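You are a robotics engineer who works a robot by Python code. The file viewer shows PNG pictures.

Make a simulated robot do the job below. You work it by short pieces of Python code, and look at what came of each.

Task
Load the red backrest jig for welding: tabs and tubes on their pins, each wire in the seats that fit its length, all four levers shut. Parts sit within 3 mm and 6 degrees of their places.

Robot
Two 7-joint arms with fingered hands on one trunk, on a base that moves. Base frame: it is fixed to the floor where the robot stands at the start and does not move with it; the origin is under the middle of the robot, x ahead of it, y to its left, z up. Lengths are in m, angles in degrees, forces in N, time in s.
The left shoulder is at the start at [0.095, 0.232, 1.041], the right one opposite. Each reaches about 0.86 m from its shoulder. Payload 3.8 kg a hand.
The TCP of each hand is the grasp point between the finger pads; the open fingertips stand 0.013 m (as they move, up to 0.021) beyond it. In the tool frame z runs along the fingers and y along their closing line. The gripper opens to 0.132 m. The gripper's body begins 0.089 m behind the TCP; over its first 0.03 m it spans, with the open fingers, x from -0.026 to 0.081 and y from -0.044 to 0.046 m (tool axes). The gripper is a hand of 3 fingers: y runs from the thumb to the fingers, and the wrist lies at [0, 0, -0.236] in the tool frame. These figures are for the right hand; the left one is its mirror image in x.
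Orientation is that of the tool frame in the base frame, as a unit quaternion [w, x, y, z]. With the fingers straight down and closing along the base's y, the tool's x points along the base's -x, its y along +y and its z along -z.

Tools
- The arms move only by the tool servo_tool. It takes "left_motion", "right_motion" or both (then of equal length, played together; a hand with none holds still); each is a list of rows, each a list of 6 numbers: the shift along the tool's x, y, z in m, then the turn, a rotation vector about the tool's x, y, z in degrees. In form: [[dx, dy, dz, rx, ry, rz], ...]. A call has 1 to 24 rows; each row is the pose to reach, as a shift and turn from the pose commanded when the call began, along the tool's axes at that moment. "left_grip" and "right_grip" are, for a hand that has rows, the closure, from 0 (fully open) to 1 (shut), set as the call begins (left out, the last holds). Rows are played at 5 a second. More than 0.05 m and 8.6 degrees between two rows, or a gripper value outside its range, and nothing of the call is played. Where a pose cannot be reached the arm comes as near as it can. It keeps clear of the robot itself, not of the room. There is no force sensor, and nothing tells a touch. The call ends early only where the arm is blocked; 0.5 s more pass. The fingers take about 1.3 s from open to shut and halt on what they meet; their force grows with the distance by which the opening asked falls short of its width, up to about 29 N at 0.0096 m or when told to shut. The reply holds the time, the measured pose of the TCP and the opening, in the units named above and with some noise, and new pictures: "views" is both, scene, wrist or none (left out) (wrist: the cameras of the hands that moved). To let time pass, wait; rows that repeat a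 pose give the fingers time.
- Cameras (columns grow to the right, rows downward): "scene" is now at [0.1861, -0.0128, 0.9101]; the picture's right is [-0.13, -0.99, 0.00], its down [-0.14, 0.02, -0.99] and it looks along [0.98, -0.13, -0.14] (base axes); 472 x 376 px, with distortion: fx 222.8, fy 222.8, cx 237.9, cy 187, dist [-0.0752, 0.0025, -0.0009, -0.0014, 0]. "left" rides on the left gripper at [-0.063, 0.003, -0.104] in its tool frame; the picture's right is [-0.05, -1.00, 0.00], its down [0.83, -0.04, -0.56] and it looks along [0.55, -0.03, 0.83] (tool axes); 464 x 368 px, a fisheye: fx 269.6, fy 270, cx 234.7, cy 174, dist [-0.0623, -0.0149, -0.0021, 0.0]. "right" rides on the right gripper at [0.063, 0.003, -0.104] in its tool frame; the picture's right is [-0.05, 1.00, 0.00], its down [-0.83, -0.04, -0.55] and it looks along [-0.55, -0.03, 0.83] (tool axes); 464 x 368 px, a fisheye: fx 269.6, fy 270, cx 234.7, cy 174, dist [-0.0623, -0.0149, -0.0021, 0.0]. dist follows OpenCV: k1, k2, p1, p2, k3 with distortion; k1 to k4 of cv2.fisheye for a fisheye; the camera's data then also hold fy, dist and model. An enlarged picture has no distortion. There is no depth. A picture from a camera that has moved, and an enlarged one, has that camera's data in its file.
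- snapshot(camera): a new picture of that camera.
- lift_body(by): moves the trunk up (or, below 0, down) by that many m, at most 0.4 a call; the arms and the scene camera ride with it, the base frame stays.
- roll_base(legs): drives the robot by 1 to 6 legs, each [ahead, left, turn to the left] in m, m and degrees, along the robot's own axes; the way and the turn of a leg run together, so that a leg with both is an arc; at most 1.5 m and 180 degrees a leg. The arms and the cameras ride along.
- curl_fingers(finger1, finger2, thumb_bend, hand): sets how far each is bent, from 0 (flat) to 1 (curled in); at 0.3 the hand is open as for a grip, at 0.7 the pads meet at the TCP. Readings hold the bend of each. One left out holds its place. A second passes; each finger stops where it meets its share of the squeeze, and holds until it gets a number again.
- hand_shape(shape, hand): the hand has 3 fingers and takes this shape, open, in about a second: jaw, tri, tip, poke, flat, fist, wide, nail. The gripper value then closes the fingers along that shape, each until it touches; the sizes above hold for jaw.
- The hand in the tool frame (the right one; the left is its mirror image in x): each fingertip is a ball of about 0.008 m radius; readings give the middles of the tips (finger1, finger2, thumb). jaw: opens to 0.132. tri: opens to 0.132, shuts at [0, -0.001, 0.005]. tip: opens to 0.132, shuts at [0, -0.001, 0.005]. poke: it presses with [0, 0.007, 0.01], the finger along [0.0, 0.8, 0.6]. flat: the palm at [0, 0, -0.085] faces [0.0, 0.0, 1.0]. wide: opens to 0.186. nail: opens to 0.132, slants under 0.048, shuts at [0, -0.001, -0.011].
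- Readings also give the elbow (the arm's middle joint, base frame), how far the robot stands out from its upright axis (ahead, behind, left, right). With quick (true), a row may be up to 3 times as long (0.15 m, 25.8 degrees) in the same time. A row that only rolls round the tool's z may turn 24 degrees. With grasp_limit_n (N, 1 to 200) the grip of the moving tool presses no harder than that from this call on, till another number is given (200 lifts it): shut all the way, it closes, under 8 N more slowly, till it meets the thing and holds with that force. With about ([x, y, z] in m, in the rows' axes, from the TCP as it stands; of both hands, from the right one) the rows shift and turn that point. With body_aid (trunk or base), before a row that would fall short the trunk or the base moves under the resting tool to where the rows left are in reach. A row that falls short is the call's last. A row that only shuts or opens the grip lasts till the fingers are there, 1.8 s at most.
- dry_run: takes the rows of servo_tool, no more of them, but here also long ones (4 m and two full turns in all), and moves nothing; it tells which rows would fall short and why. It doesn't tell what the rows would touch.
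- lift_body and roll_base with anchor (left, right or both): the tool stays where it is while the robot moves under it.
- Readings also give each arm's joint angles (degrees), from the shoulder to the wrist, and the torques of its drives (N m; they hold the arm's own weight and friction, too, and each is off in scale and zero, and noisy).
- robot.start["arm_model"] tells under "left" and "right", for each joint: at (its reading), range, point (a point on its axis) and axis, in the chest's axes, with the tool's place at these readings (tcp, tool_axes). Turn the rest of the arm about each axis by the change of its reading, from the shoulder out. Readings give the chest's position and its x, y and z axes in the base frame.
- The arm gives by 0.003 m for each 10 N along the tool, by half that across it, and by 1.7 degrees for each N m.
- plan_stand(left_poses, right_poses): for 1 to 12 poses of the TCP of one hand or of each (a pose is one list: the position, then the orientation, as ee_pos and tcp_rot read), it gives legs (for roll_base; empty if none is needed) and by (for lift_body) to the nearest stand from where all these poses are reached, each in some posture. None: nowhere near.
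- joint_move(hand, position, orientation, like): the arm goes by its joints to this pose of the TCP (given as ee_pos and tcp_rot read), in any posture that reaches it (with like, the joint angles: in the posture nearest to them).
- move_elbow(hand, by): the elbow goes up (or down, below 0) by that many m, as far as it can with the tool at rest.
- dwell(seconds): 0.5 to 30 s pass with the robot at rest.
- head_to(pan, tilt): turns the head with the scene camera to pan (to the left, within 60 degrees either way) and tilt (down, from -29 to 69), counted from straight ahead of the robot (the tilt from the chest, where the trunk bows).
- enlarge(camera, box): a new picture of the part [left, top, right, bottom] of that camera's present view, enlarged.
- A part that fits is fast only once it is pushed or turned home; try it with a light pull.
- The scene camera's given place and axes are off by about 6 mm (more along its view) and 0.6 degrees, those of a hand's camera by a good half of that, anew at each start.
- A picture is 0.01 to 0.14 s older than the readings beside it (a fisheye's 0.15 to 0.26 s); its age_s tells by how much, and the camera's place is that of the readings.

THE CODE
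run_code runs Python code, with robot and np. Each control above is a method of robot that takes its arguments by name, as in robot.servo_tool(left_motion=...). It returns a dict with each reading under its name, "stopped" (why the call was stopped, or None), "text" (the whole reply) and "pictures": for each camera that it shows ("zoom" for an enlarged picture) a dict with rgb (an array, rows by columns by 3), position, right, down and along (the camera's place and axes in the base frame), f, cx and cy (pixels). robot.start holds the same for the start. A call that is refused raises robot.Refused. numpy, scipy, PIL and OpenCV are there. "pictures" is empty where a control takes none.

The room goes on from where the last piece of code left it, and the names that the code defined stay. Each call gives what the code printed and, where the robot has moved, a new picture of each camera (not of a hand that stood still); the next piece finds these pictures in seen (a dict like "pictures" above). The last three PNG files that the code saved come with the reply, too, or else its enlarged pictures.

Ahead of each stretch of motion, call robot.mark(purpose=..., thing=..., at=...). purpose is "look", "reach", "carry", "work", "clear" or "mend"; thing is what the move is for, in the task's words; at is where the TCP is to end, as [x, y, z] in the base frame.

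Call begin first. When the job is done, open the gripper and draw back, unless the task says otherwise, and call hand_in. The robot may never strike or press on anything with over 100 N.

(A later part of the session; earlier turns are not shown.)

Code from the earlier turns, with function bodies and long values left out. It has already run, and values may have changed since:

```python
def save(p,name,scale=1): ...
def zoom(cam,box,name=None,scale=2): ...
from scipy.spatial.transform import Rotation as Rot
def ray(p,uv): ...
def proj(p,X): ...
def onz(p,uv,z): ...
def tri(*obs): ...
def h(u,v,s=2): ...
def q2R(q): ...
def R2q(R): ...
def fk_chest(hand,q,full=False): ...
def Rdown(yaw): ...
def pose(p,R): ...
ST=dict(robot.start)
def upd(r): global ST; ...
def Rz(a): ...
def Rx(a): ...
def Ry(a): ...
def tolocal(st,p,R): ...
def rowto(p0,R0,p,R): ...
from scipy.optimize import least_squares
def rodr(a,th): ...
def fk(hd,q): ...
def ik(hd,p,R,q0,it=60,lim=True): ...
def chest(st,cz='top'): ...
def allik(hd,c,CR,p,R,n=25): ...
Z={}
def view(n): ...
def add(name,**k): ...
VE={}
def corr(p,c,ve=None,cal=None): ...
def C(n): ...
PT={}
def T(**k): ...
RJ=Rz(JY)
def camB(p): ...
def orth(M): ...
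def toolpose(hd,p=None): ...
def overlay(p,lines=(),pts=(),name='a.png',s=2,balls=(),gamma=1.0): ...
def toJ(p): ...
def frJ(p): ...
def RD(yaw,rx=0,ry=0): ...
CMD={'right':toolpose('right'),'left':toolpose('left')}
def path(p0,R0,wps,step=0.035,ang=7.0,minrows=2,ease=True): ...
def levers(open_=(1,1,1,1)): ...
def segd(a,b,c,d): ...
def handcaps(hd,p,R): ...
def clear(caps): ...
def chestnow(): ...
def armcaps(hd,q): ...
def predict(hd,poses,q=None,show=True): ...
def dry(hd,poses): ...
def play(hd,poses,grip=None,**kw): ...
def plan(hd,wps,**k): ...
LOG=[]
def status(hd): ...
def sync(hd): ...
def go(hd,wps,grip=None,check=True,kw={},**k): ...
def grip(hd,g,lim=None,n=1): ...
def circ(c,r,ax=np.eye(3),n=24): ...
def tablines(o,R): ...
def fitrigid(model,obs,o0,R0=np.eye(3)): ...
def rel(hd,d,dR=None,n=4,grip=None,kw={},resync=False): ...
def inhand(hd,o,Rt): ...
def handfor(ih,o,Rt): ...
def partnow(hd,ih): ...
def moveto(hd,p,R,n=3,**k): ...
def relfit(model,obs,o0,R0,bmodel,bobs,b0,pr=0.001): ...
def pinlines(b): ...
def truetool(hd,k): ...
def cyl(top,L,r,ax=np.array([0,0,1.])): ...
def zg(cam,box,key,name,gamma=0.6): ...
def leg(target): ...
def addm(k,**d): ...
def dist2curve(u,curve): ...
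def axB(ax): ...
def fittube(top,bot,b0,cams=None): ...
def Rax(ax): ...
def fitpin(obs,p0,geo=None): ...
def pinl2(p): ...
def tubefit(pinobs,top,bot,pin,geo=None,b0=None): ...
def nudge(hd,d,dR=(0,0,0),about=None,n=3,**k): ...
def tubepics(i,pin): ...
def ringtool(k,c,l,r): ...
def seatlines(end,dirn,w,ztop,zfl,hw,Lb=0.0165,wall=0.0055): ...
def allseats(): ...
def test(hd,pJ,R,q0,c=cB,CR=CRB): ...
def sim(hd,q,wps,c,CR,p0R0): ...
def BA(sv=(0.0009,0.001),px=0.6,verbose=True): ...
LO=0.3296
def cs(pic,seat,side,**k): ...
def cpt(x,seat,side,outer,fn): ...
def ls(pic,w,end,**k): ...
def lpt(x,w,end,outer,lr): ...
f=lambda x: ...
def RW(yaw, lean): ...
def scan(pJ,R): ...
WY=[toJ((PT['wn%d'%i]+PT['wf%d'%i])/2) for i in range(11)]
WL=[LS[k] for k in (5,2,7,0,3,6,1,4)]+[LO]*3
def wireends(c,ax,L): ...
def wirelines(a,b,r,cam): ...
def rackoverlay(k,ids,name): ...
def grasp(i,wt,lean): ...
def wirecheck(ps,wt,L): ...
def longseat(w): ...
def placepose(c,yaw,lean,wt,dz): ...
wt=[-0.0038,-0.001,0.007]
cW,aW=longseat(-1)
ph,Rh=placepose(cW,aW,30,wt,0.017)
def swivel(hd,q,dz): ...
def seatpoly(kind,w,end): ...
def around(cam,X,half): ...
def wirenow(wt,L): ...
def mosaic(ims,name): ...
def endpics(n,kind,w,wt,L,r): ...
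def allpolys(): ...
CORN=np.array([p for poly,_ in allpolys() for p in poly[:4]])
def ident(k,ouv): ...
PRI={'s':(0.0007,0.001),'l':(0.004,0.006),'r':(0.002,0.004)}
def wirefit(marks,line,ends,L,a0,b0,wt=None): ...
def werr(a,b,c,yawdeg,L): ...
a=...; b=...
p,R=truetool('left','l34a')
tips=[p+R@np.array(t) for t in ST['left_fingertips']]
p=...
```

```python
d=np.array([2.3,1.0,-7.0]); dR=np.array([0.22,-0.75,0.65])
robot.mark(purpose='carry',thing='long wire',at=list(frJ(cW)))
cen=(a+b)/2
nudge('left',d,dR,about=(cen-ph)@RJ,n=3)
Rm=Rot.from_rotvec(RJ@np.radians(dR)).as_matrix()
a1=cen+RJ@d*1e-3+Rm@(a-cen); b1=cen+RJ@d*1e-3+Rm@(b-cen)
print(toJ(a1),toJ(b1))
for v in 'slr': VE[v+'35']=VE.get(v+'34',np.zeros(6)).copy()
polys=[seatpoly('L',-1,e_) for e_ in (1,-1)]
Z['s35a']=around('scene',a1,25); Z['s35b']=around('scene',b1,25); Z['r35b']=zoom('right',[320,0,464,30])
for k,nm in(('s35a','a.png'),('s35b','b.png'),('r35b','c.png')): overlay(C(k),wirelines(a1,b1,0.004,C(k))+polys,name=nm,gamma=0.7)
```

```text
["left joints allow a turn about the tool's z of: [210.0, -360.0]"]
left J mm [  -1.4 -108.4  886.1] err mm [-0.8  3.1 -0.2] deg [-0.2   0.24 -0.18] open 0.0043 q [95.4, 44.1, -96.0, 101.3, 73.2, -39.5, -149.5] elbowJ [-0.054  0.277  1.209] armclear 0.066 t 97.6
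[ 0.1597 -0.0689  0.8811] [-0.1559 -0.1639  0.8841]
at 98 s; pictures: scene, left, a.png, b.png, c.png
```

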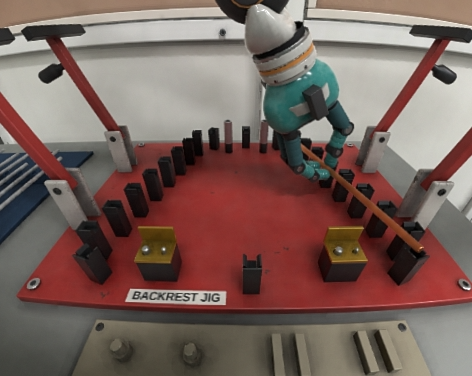

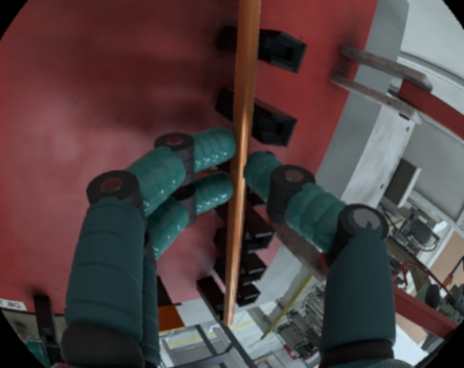

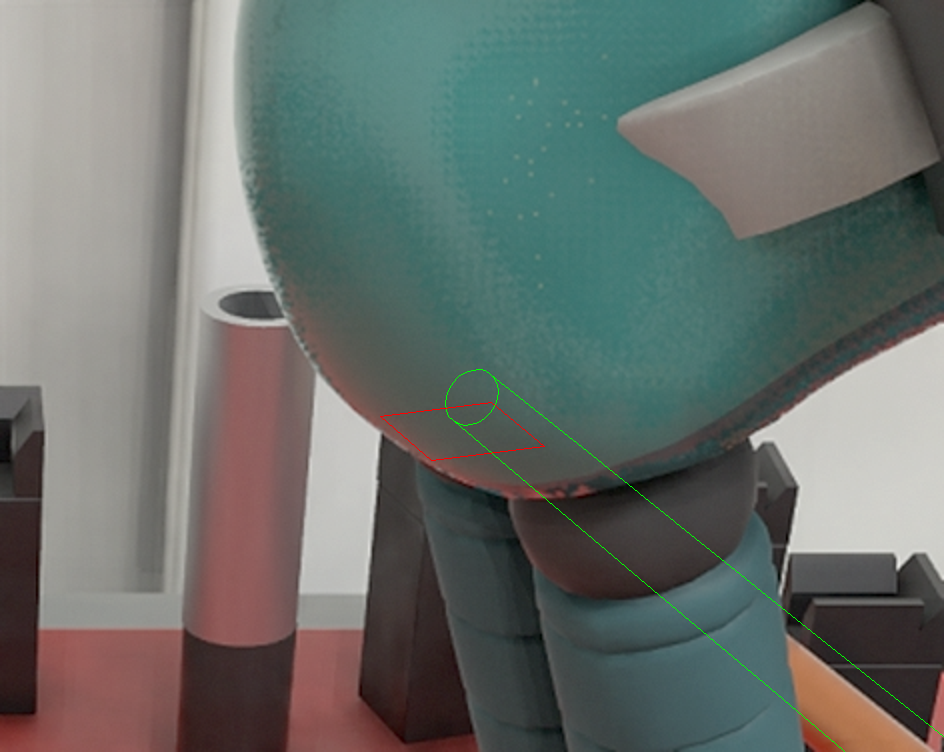

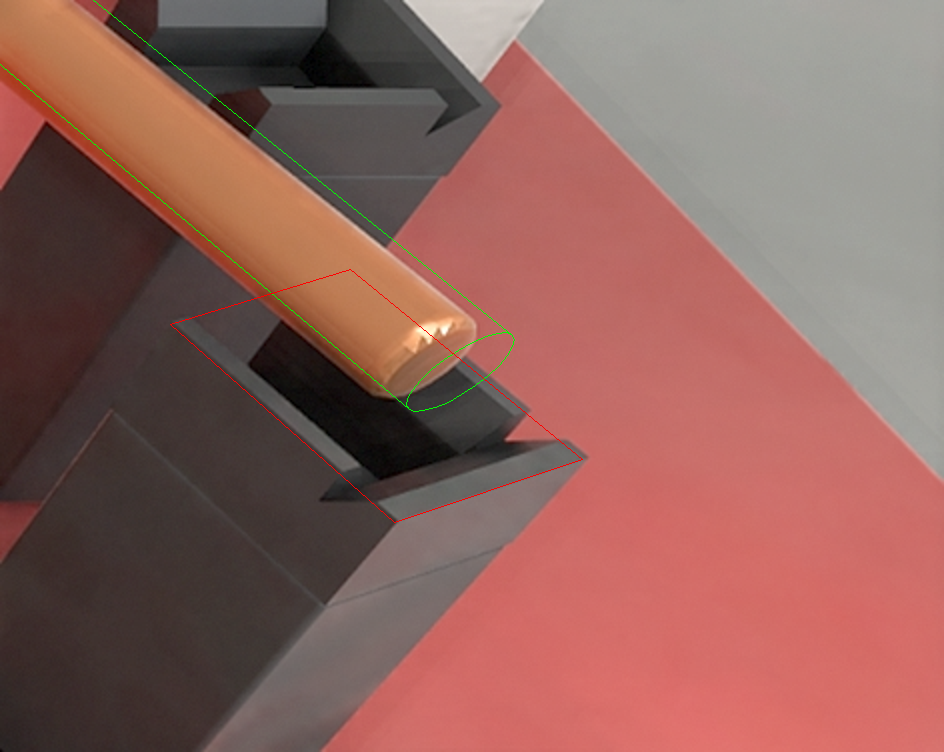

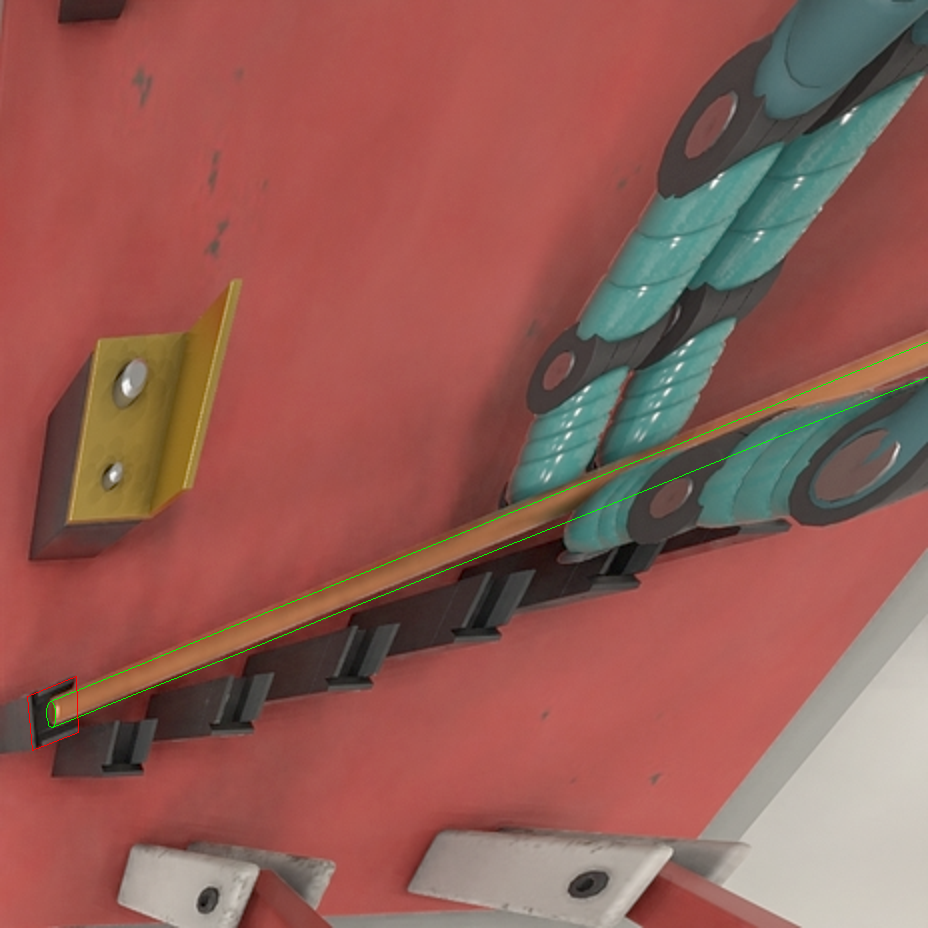

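```python
d=np.array([-0.7,-0.7,-9.5]); dR=np.array([0.07,-0.25,0.1])
cen=(a1+b1)/2+RJ@np.array([1.2,1.6,0])*1e-3
a1r=a1+RJ@np.array([1.2,2.4,0])*1e-3; b1r=b1+RJ@np.array([1.2,1.0,0])*1e-3
nudge('left',d,dR,about=(cen-ph)@RJ*0,n=3)
Rm=Rot.from_rotvec(RJ@np.radians(dR)).as_matrix()
a2=cen+RJ@d*1e-3+Rm@(a1r-cen); b2=cen+RJ@d*1e-3+Rm@(b1r-cen)
print(toJ(a2),toJ(b2))
for v in 'slr': VE[v+'36']=VE.get(v+'34',np.zeros(6)).copy()
Z['s36b']=around('scene',b2,25); Z['r36b']=zoom('right',[320,0,464,30]); Z['l36b']=around('left',b2,40)
for k,nm in(('l36b','a.png'),('s36b','b.png'),('r36b','c.png')): overlay(C(k),wirelines(a2,b2,0.004,C(k))+polys,name=nm,gamma=0.7)
```

```text
["left joints allow a turn about the tool's z of: [200.0, -360.0]"]
left J mm [  -2.5 -110.9  876.9] err mm [-1.2  1.3  0.2] deg [-0.24 -0.15 -0.37] open 0.0043 q [94.5, 43.4, -96.4, 101.1, 70.8, -39.3, -148.0] elbowJ [-0.055  0.272  1.198] armclear 0.060 t 98.5
[ 0.1601 -0.0669  0.8724] [-0.1553 -0.1639  0.8738]
at 99 s; pictures: scene, left, a.png, b.png, c.png
```

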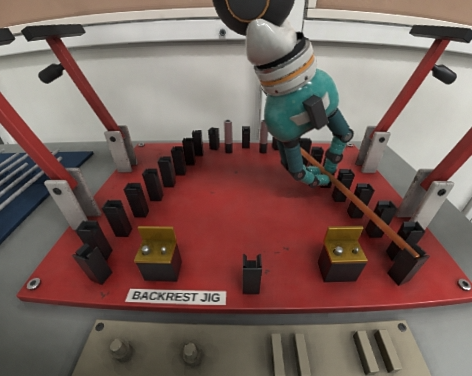

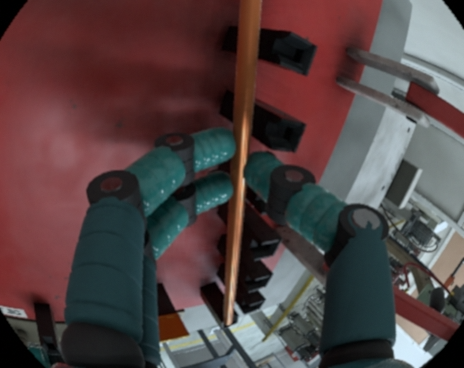

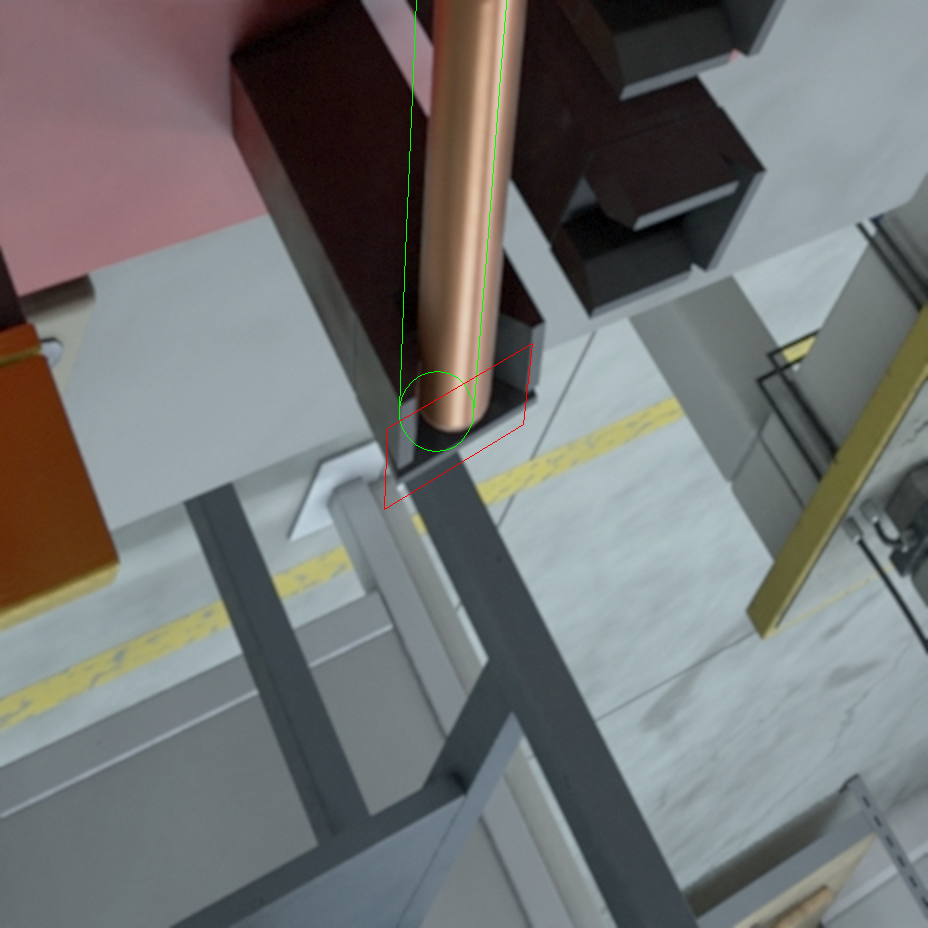

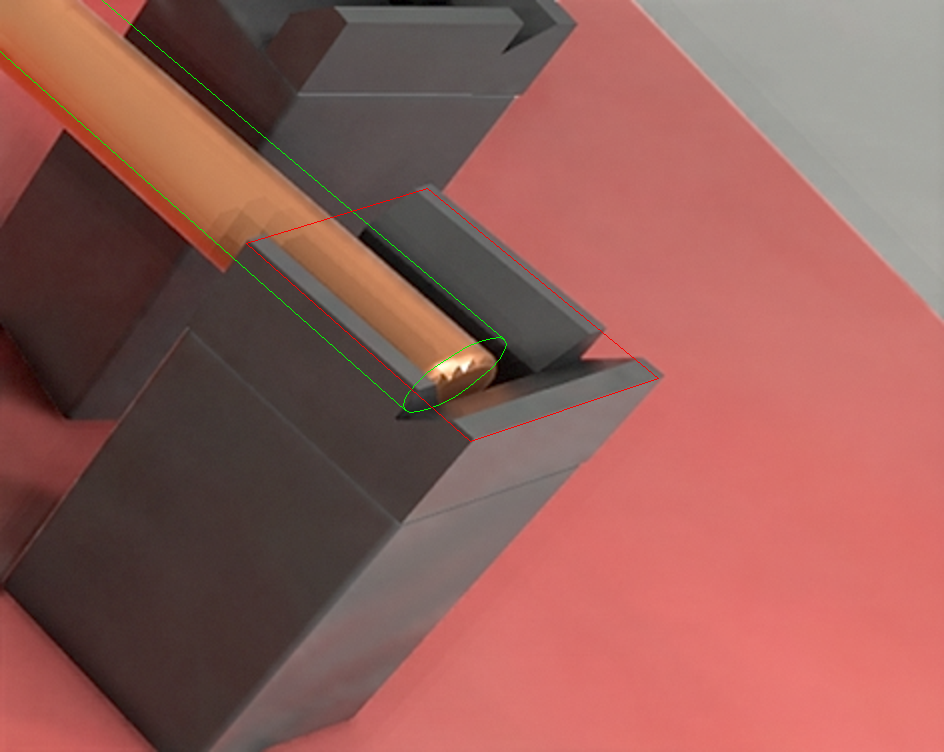

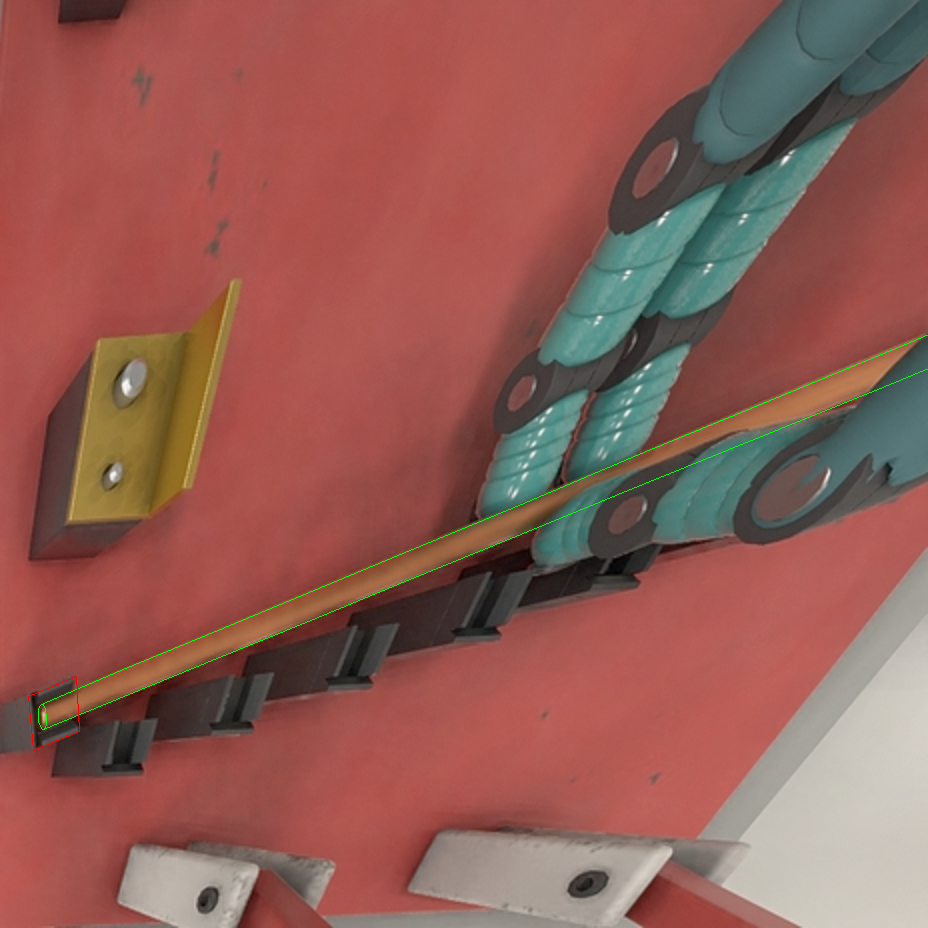

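```python
robot.mark(purpose='clear',thing='long wire',at=list(CMD['left'][0]+[0,0,0.05]))
grip('left',0.885,n=2)
aS,bS=[frJ(cW+s_*Rz(aW)@np.array([LO/2,0,0])) for s_ in (1,-1)]
for v in 'slr': VE[v+'37']=VE.get(v+'34',np.zeros(6)).copy()
Z['s37b']=around('scene',bS,25); Z['r37b']=zoom('right',[320,0,464,30])
for k,nm in(('s37b','b.png'),('r37b','c.png')): overlay(C(k),wirelines(aS,bS,0.004,C(k))+polys,name=nm,gamma=0.7)
print(WY.round(4) if hasattr(WY,'round') else WY, WL)
```

```text
open 0.0147 [[-0.0122, 0.0151, 0.0046], [0.0118, 0.0149, 0.0052], [-0.0001, -0.0166, 0.0033]] None
[array([-0.0381,  0.364 ,  0.8535]), array([-0.0381,  0.3939,  0.8535]), array([-0.038 ,  0.4238,  0.8535]), array([-0.0382,  0.4538,  0.8535]), array([-0.0379,  0.4835,  0.8535]), array([-0.0379,  0.5133,  0.8535]), array([-0.0382,  0.5433,  0.8534]), array([-0.0379,  0.5731,  0.8535]), array([-0.0381,  0.6026,  0.855 ]), array([-0.0381,  0.6325,  0.8551]), array([-0.0379,  0.6623,  0.855 ])] [0.24409999999999998, 0.31118, 0.19937999999999997, 0.3559, 0.28881999999999997, 0.22174, 0.33354, 0.26646, 0.3296, 0.3296, 0.3296]
at 100 s; pictures: scene, left, b.png, c.png
```

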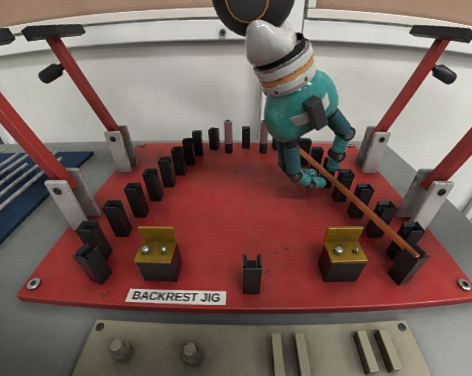

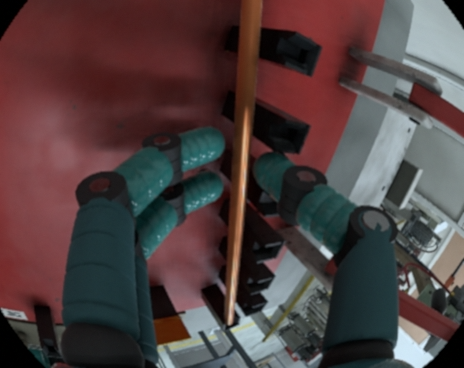

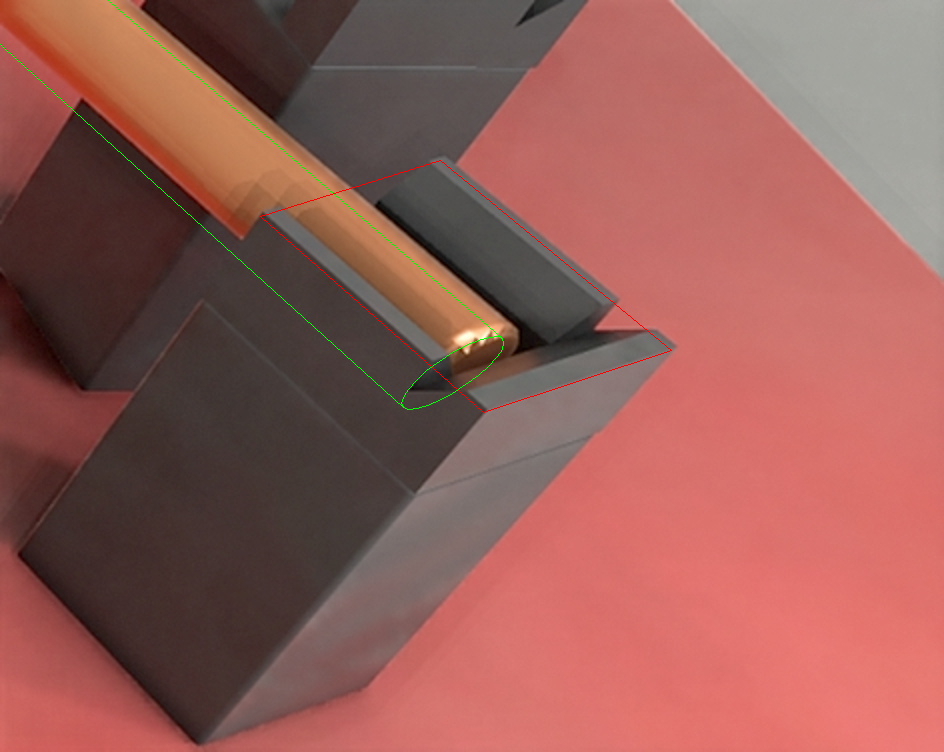

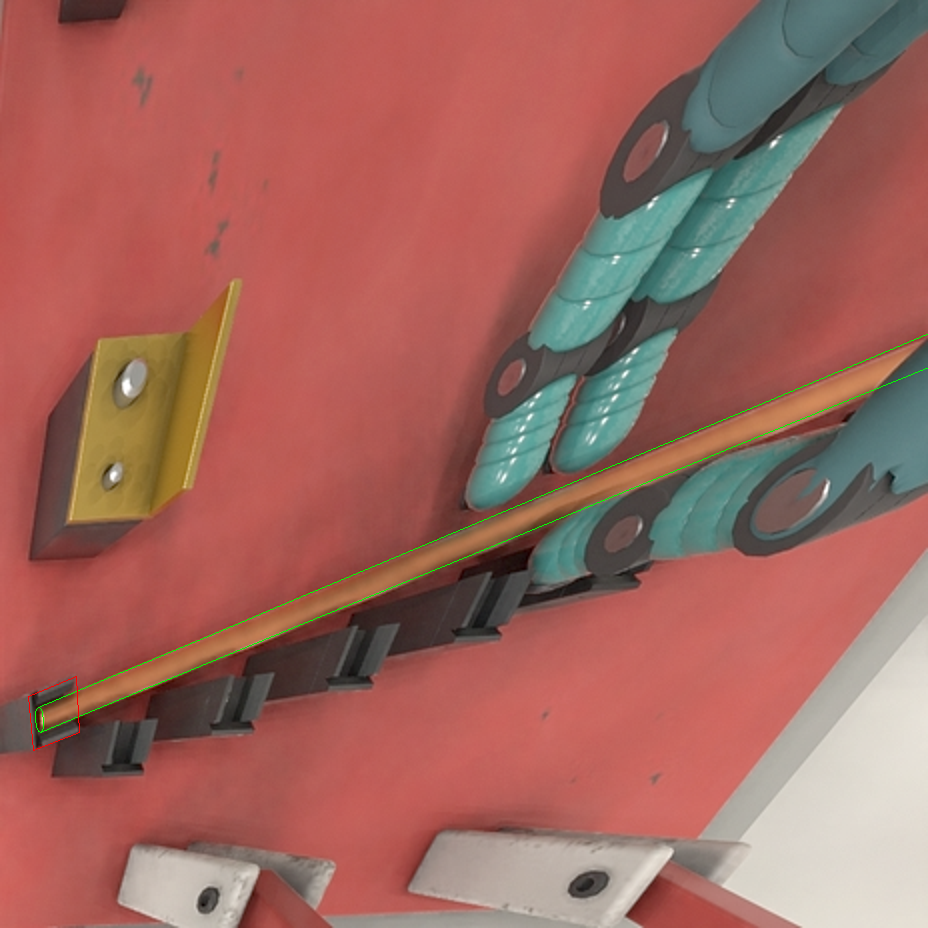

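```python
p0,R0=CMD['left']; print(toJ(p0))
wt9=[0.0,-0.0015,0.0048]
pg,Rg=grasp(9,wt9,-6)
def Rmix(yaw,lean): return RW(yaw,lean)
up=(-R0[:,2]+np.array([0,0,1.]));up/=np.linalg.norm(up)
wps=[(p0+up*0.02,R0),(p0+up*0.07,RW(22,26)),(frJ([0,0.01,1.08]),RW(70,12)),(frJ([-0.02,0.24,1.125]),RW(130,0)),(frJ([-0.03,0.48,1.10]),RW(172,-4)),(pg+RJ@np.array([0,0.003,0.11]),Rg),(pg-Rg[:,2]*0.025,Rg)]
ps=plan('left',wps,step=0.044,ang=8); print(len(ps)); q=predict('left',ps); dry('left',ps)
for p,R in ps[::2]: print(toJ(p).round(3),round(clear(handcaps('left',p,R)),3))
```

```text
[-0.0013 -0.1122  0.8767]
31
pred err 0.0002 armclear 0.074 handclear 0.029 q [ 108.  111. -143.   74.  129.  -59. -111.] elbowJ [-0.276  0.558  1.27 ]
31 rows: every row is in reach
[-0.003 -0.107  0.898] 0.077
[-0.007 -0.085  0.967] 0.111
[-0.005 -0.058  1.016] 0.158
[-0.001 -0.026  1.055] 0.191
[-0.    0.01  1.08] 0.19
[-0.003  0.054  1.097] 0.166
[-0.009  0.106  1.111] 0.121
[-0.014  0.165  1.12 ] 0.075
[-0.019  0.229  1.125] 0.038
[-0.023  0.303  1.123] 0.033
[-0.026  0.388  1.115] 0.08
[-0.029  0.469  1.102] 0.144
[-0.033  0.546  1.073] 0.199
[-0.037  0.617  1.014] 0.253
[-0.038  0.635  0.946] 0.271
[-0.038  0.634  0.885] 0.271
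at 100 s; pictures: scene
```

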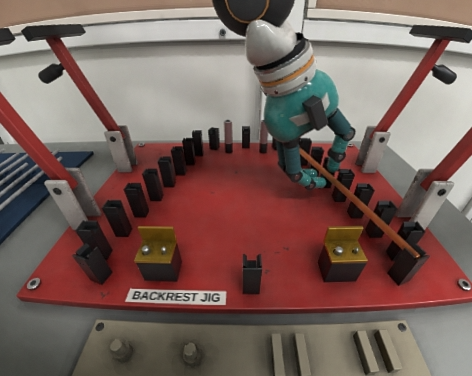

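```python
for l in LOG[-12:]:
    if l['hd']=='left': print(toJ(l['p']).round(3),np.round(l['q']))
robot.mark(purpose='reach',thing='long wire',at=list(pg))
play('left',ps)
Z['l38a']=zoom('left',[150,60,320,260]); 
rackoverlay('l38a',[7,8,9],'a.png')
for v in 's': VE[v+'38']=VE.get(v+'34',np.zeros(6)).copy()
Z['s38a']=around('scene',aS,25); overlay(C('s38a'),wirelines(aS,bS,0.0035,C('s38a'))+polys,name='b.png',gamma=0.7)
```

```text
[-0.085  0.529  1.07 ] [103.  52. -78.  56. 100. -97. -87.]
[-0.09   0.532  1.07 ] [ 88. 132. -82. 108. 110. -89. -78.]
[-0.031  0.664  0.886] [  72.  104. -117.   57.  150.  -66. -129.]
[-0.031  0.664  0.886] [  72.  104. -117.   57.  150.  -66. -129.]
[-0.034  0.663  0.86 ] [  73.  105. -117.   65.  142.  -57. -121.]
[ 0.    -0.025  1.068] [ 104.   54.  -73.  105.   94.  -82. -128.]
[-0.    -0.025  1.067] [ 117.   55.  -90.  105.  102.  -70. -129.]
[-0.007 -0.111  0.894] [  96.   44.  -96.  102.   75.  -40. -151.]
[-0.001 -0.108  0.886] [  95.   44.  -96.  101.   73.  -40. -150.]
[-0.002 -0.111  0.877] [  94.   43.  -96.  101.   71.  -39. -148.]
["left joints allow a turn about the tool's z of: [90.0, -250.0]"]
["left joints allow a turn about the tool's z of: [60.0, -280.0]"]
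left J mm [-39.4 635.6 885.6] err mm [-1.3  1.5  0.8] deg [-0.01 -0.02 -0.07] open 0.0159 q [102.5, 111.2, -137.6, 73.8, 130.1, -58.6, -111.8] elbowJ [-0.273  0.556  1.269] armclear 0.205 t 106.9
at 107 s; pictures: scene, left, a.png, b.png
```

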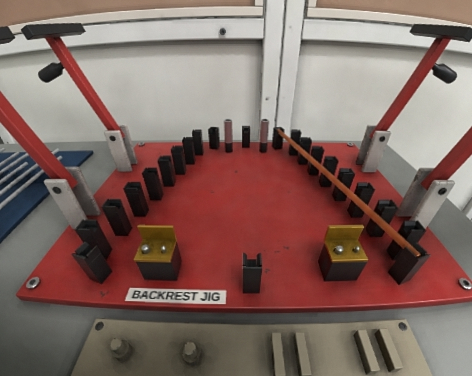

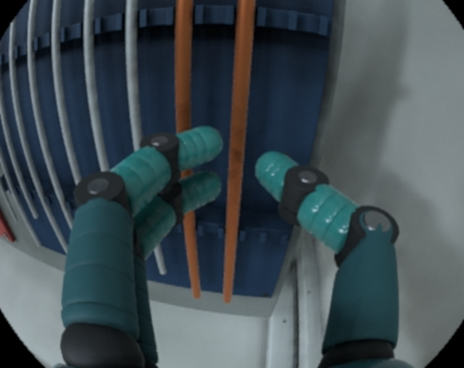

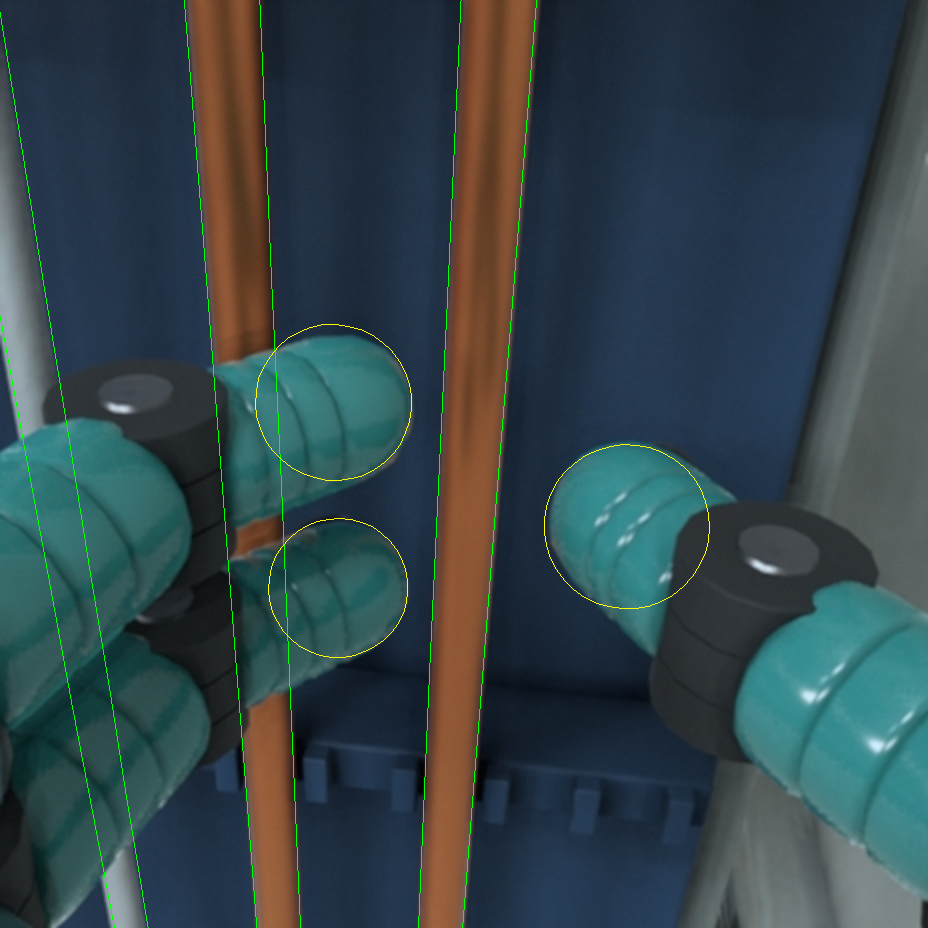

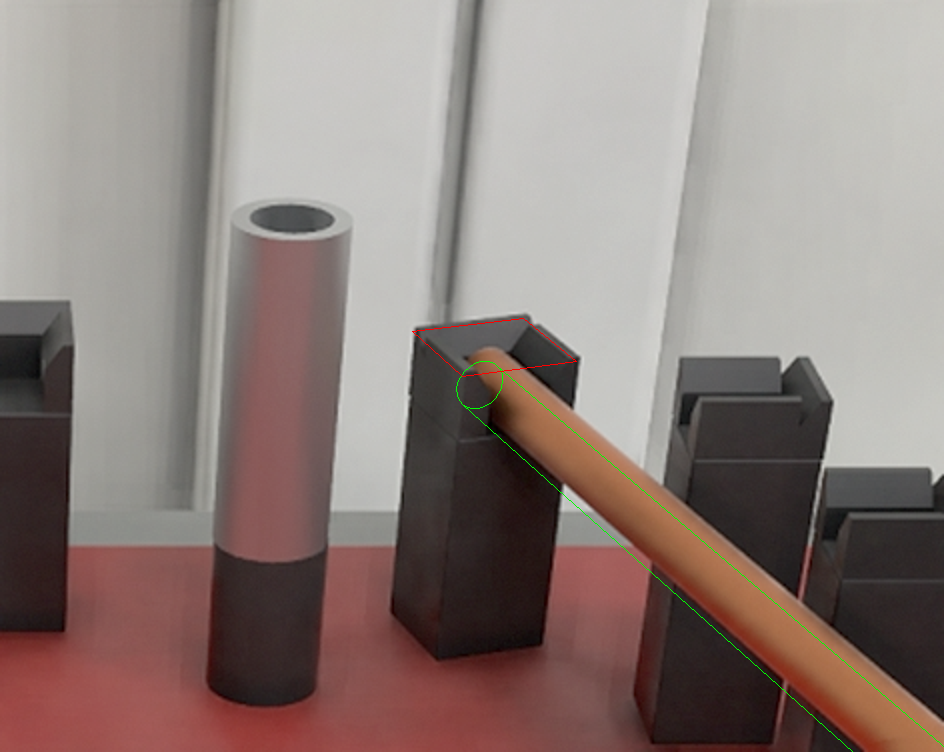

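```python
Z['l38b']=zoom('left',[170,250,270,330]); rackoverlay('l38b',[7,8,9],'a.png')
Z['l38c']=zoom('left',[150,0,300,80]); rackoverlay('l38c',[7,8,9],'b.png')
for k in ('l38a','l38b','l38c'):
    p,R=truetool('left',k); print((R.T@(frJ(WY[9])-p)*1e3).round(1))
```

```text
[ 1.3 -0.1 30.7]
[ 1.3 -0.1 30.7]
[ 1.3 -0.1 30.7]
at 107 s; pictures: a.png, b.png
```

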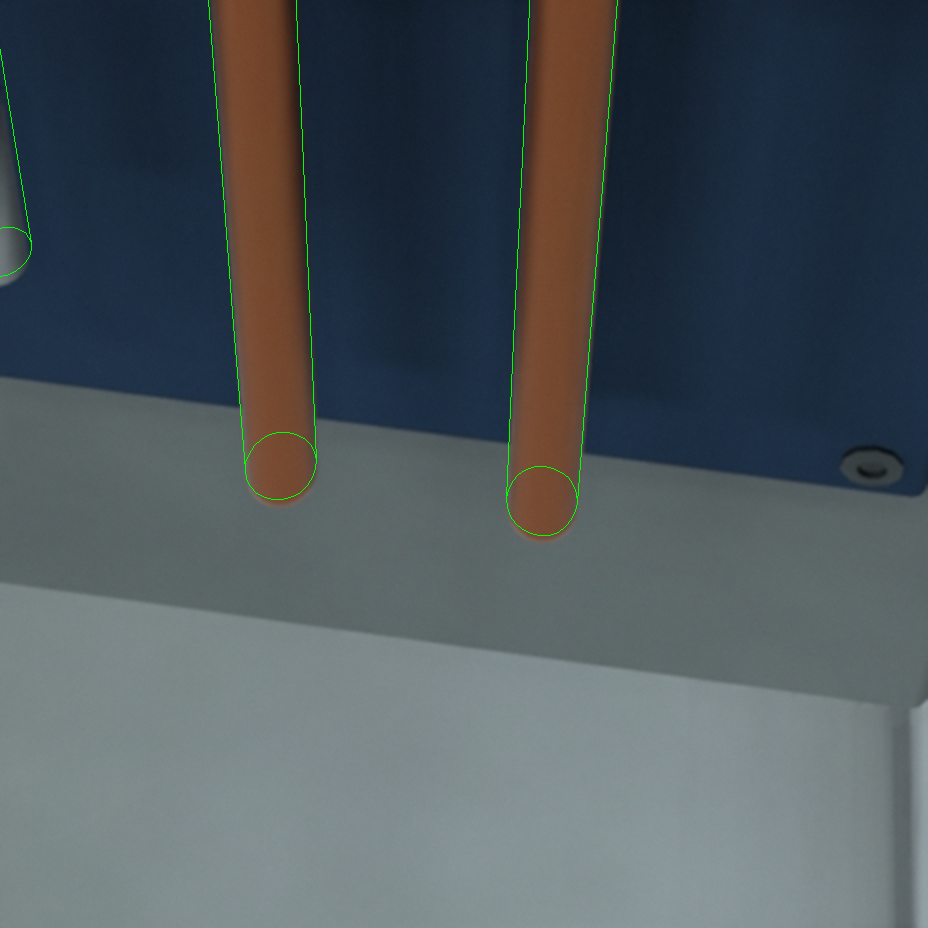

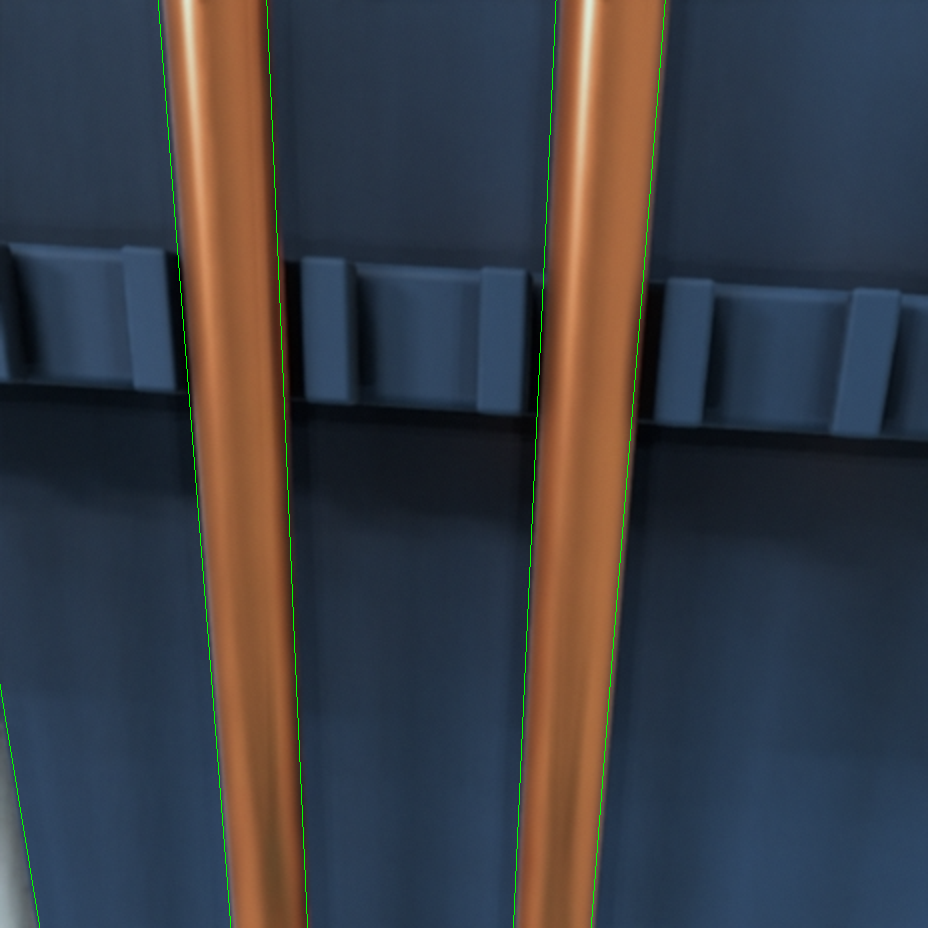

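```python
def descend(i,k,wt,off=(0,0,0),n=3):
    p,R=truetool('left',k); cur=R.T@(frJ(WY[i])-p)+np.array(off)*1e-3; d=R@(cur-np.array(wt)); print('cur',(cur*1e3).round(1))
    p0,R0=CMD['left']; robot.mark(purpose='reach',thing='long wire' if i>7 else 'cross wire',at=list(p0+d))
    lat=d-R[:,2]*(d@R[:,2]); ax=d-lat
    play('left',[(p0+lat*a_+ax*b_,R0) for a_,b_ in((0.8,0.35),(1,0.75),(1,1))])
descend(9,'l38a',[0,-0.001,0.0052])
Z['l39a']=zoom('left',[170,90,300,240]); rackoverlay('l39a',[7,8,9],'a.png')
p,R=truetool('left','l39a'); print((R.T@(frJ(WY[9])-p)*1e3).round(1))
```

```text
cur [ 1.3 -0.1 30.7]
["left joints allow a turn about the tool's z of: [50.0, -280.0]"]
left J mm [-38.5 631.3 858.2] err mm [-1.7  0.7 -1.3] deg [-0.12 -0.04 -0.09] open 0.0159 q [98.0, 107.4, -139.9, 73.5, 136.5, -53.1, -114.7] elbowJ [-0.258  0.551  1.264] armclear 0.201 t 107.8
[ 0.4 -1.5  3. ]
at 108 s; pictures: scene, left, a.png
```

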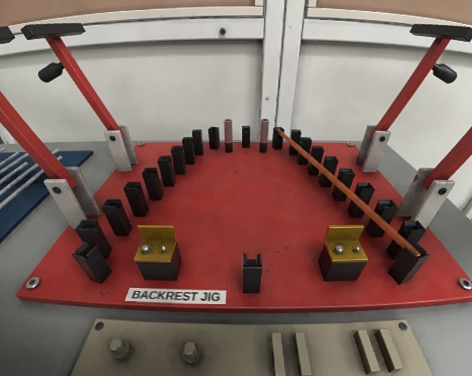

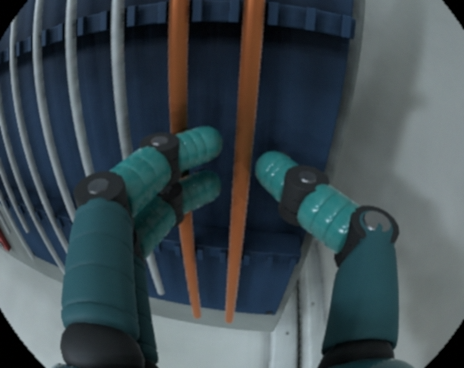

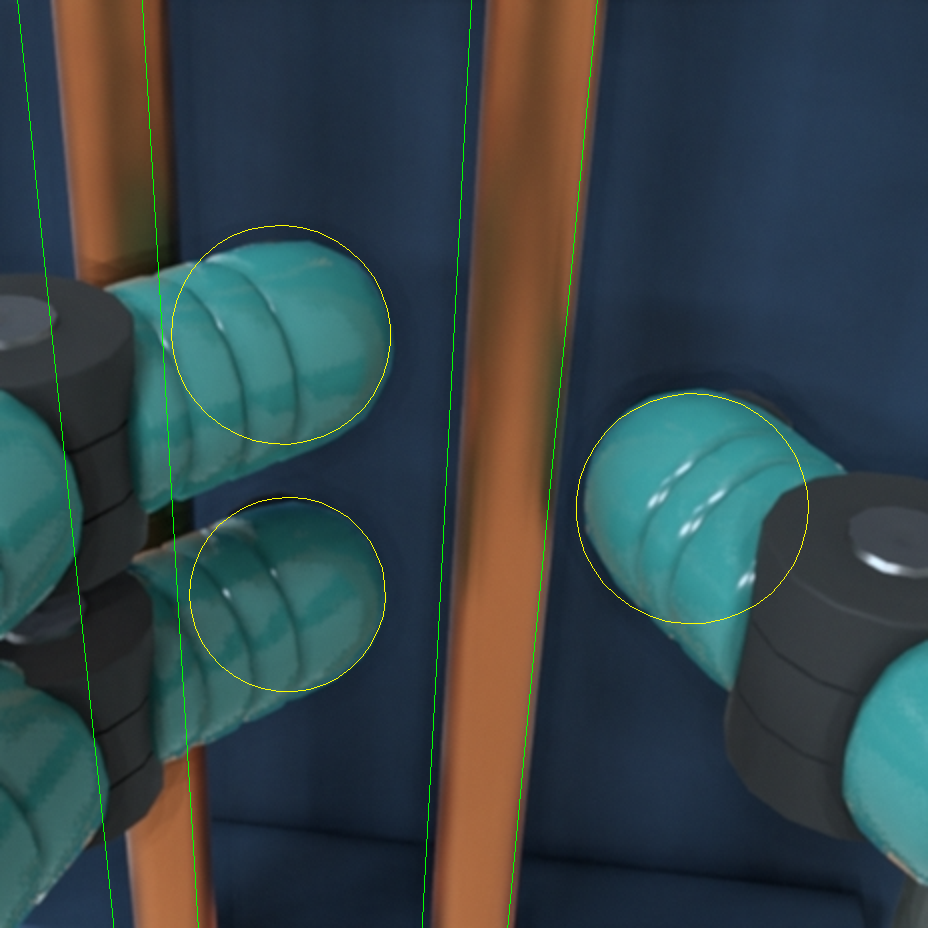

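```python
grip('left',1.0,lim=15)
wt=[0.0,-0.001,0.007]
cW,aW=longseat(0); cW[2]=0.872
p0,R0=CMD['left']
ph,Rh=placepose(cW,180,0,wt,0.017)
ph=ph-RJ@np.array([-1,-0.8,3.2])*1e-3*np.array([1,1,1])
wps=[(p0+[0,0,0.006],R0),(p0+[0,0,0.022],R0),(frJ([-0.035,0.61,0.98]),RW(180,-4)),(frJ([-0.03,0.49,1.10]),RW(180,0)),(frJ([-0.02,0.26,1.125]),RW(180,0)),(frJ([-0.005,0.06,1.07]),Rh),(ph+[0,0,0.06],Rh),(ph,Rh)]
ps=plan('left',wps,step=0.044,ang=8); print(len(ps)); q=predict('left',ps); dry('left',ps); wirecheck(ps,wt,LO)
for p,R in ps[::2]: print(toJ(p).round(3),round(clear(handcaps('left',p,R)),3))
```

```text
open 0.0059 [[-0.0118, 0.009, 0.0059], [0.0122, 0.0095, 0.0046], [-0.0007, -0.0113, 0.0024]] None
23
pred err 0.0002 armclear 0.108 handclear 0.030 q [ 106.   44. -103.   94.  102.  -64.   -7.] elbowJ [-0.059  0.264  1.255]
23 rows: every row is in reach
wire clear 0.048 at row 12, max y 0.705
[-0.037  0.631  0.883] 0.268
[-0.035  0.615  0.966] 0.25
[-0.033  0.573  1.04 ] 0.214
[-0.031  0.504  1.095] 0.17
[-0.028  0.429  1.112] 0.111
[-0.024  0.343  1.122] 0.054
[-0.02   0.257  1.125] 0.03
[-0.014  0.168  1.113] 0.069
[-0.007  0.086  1.085] 0.132
[-0.001  0.031  1.038] 0.183
[ 0.003 -0.     0.954] 0.178
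[ 0.003 -0.     0.893] 0.168
at 109 s; pictures: scene, left
```

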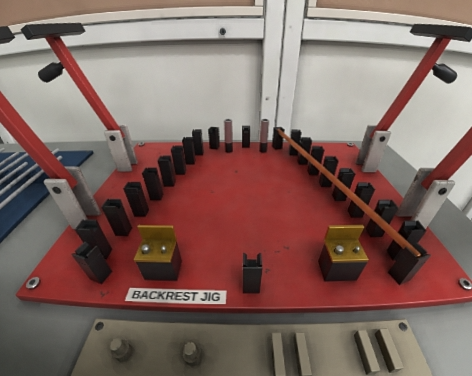

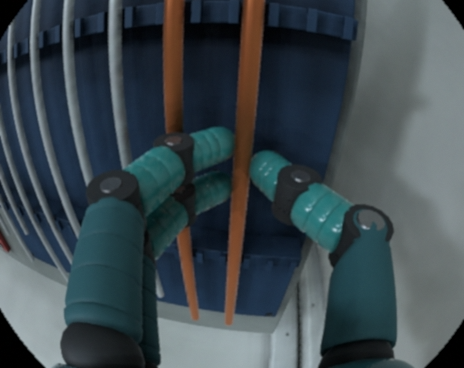

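```python
ph=ph+np.array([0,0,0.003])
wps=[(p0+[0,0,0.022],R0),(frJ([-0.035,0.61,0.98]),RW(180,-4)),(frJ([-0.03,0.49,1.10]),RW(180,0)),(frJ([-0.02,0.26,1.125]),RW(180,0)),(frJ([-0.005,0.06,1.07]),Rh),(ph+[0,0,0.06],Rh),(ph,Rh)]
ps=[(p0+[0,0,0.007],R0)]+path(p0+[0,0,0.007],R0,wps,step=0.044,ang=8); print(len(ps))
robot.mark(purpose='carry',thing='long wire',at=list(ph-[0,0,0.02]))
play('left',ps)
VE['s40']=VE['s34'].copy(); VE['r40']=VE['r34'].copy()
endpics(40,'L',0,wt,LO,0.0037)
```

```text
23
["left joints allow a turn about the tool's z of: [160.0, -180.0]"]
left J mm [  2.1   1.1 897.6] err mm [-1.3  1.4  1.8] deg [-0.06  0.04  0.01] open 0.0055 q [97.4, 45.8, -91.4, 95.1, 94.8, -72.2, -5.4] elbowJ [-0.055  0.284  1.218] armclear 0.081 t 114.1
model ends [-162.7    2.   890.7] [166.9   2.1 890.4]
at 114 s; pictures: scene, left, a.png, b.png, c.png
```

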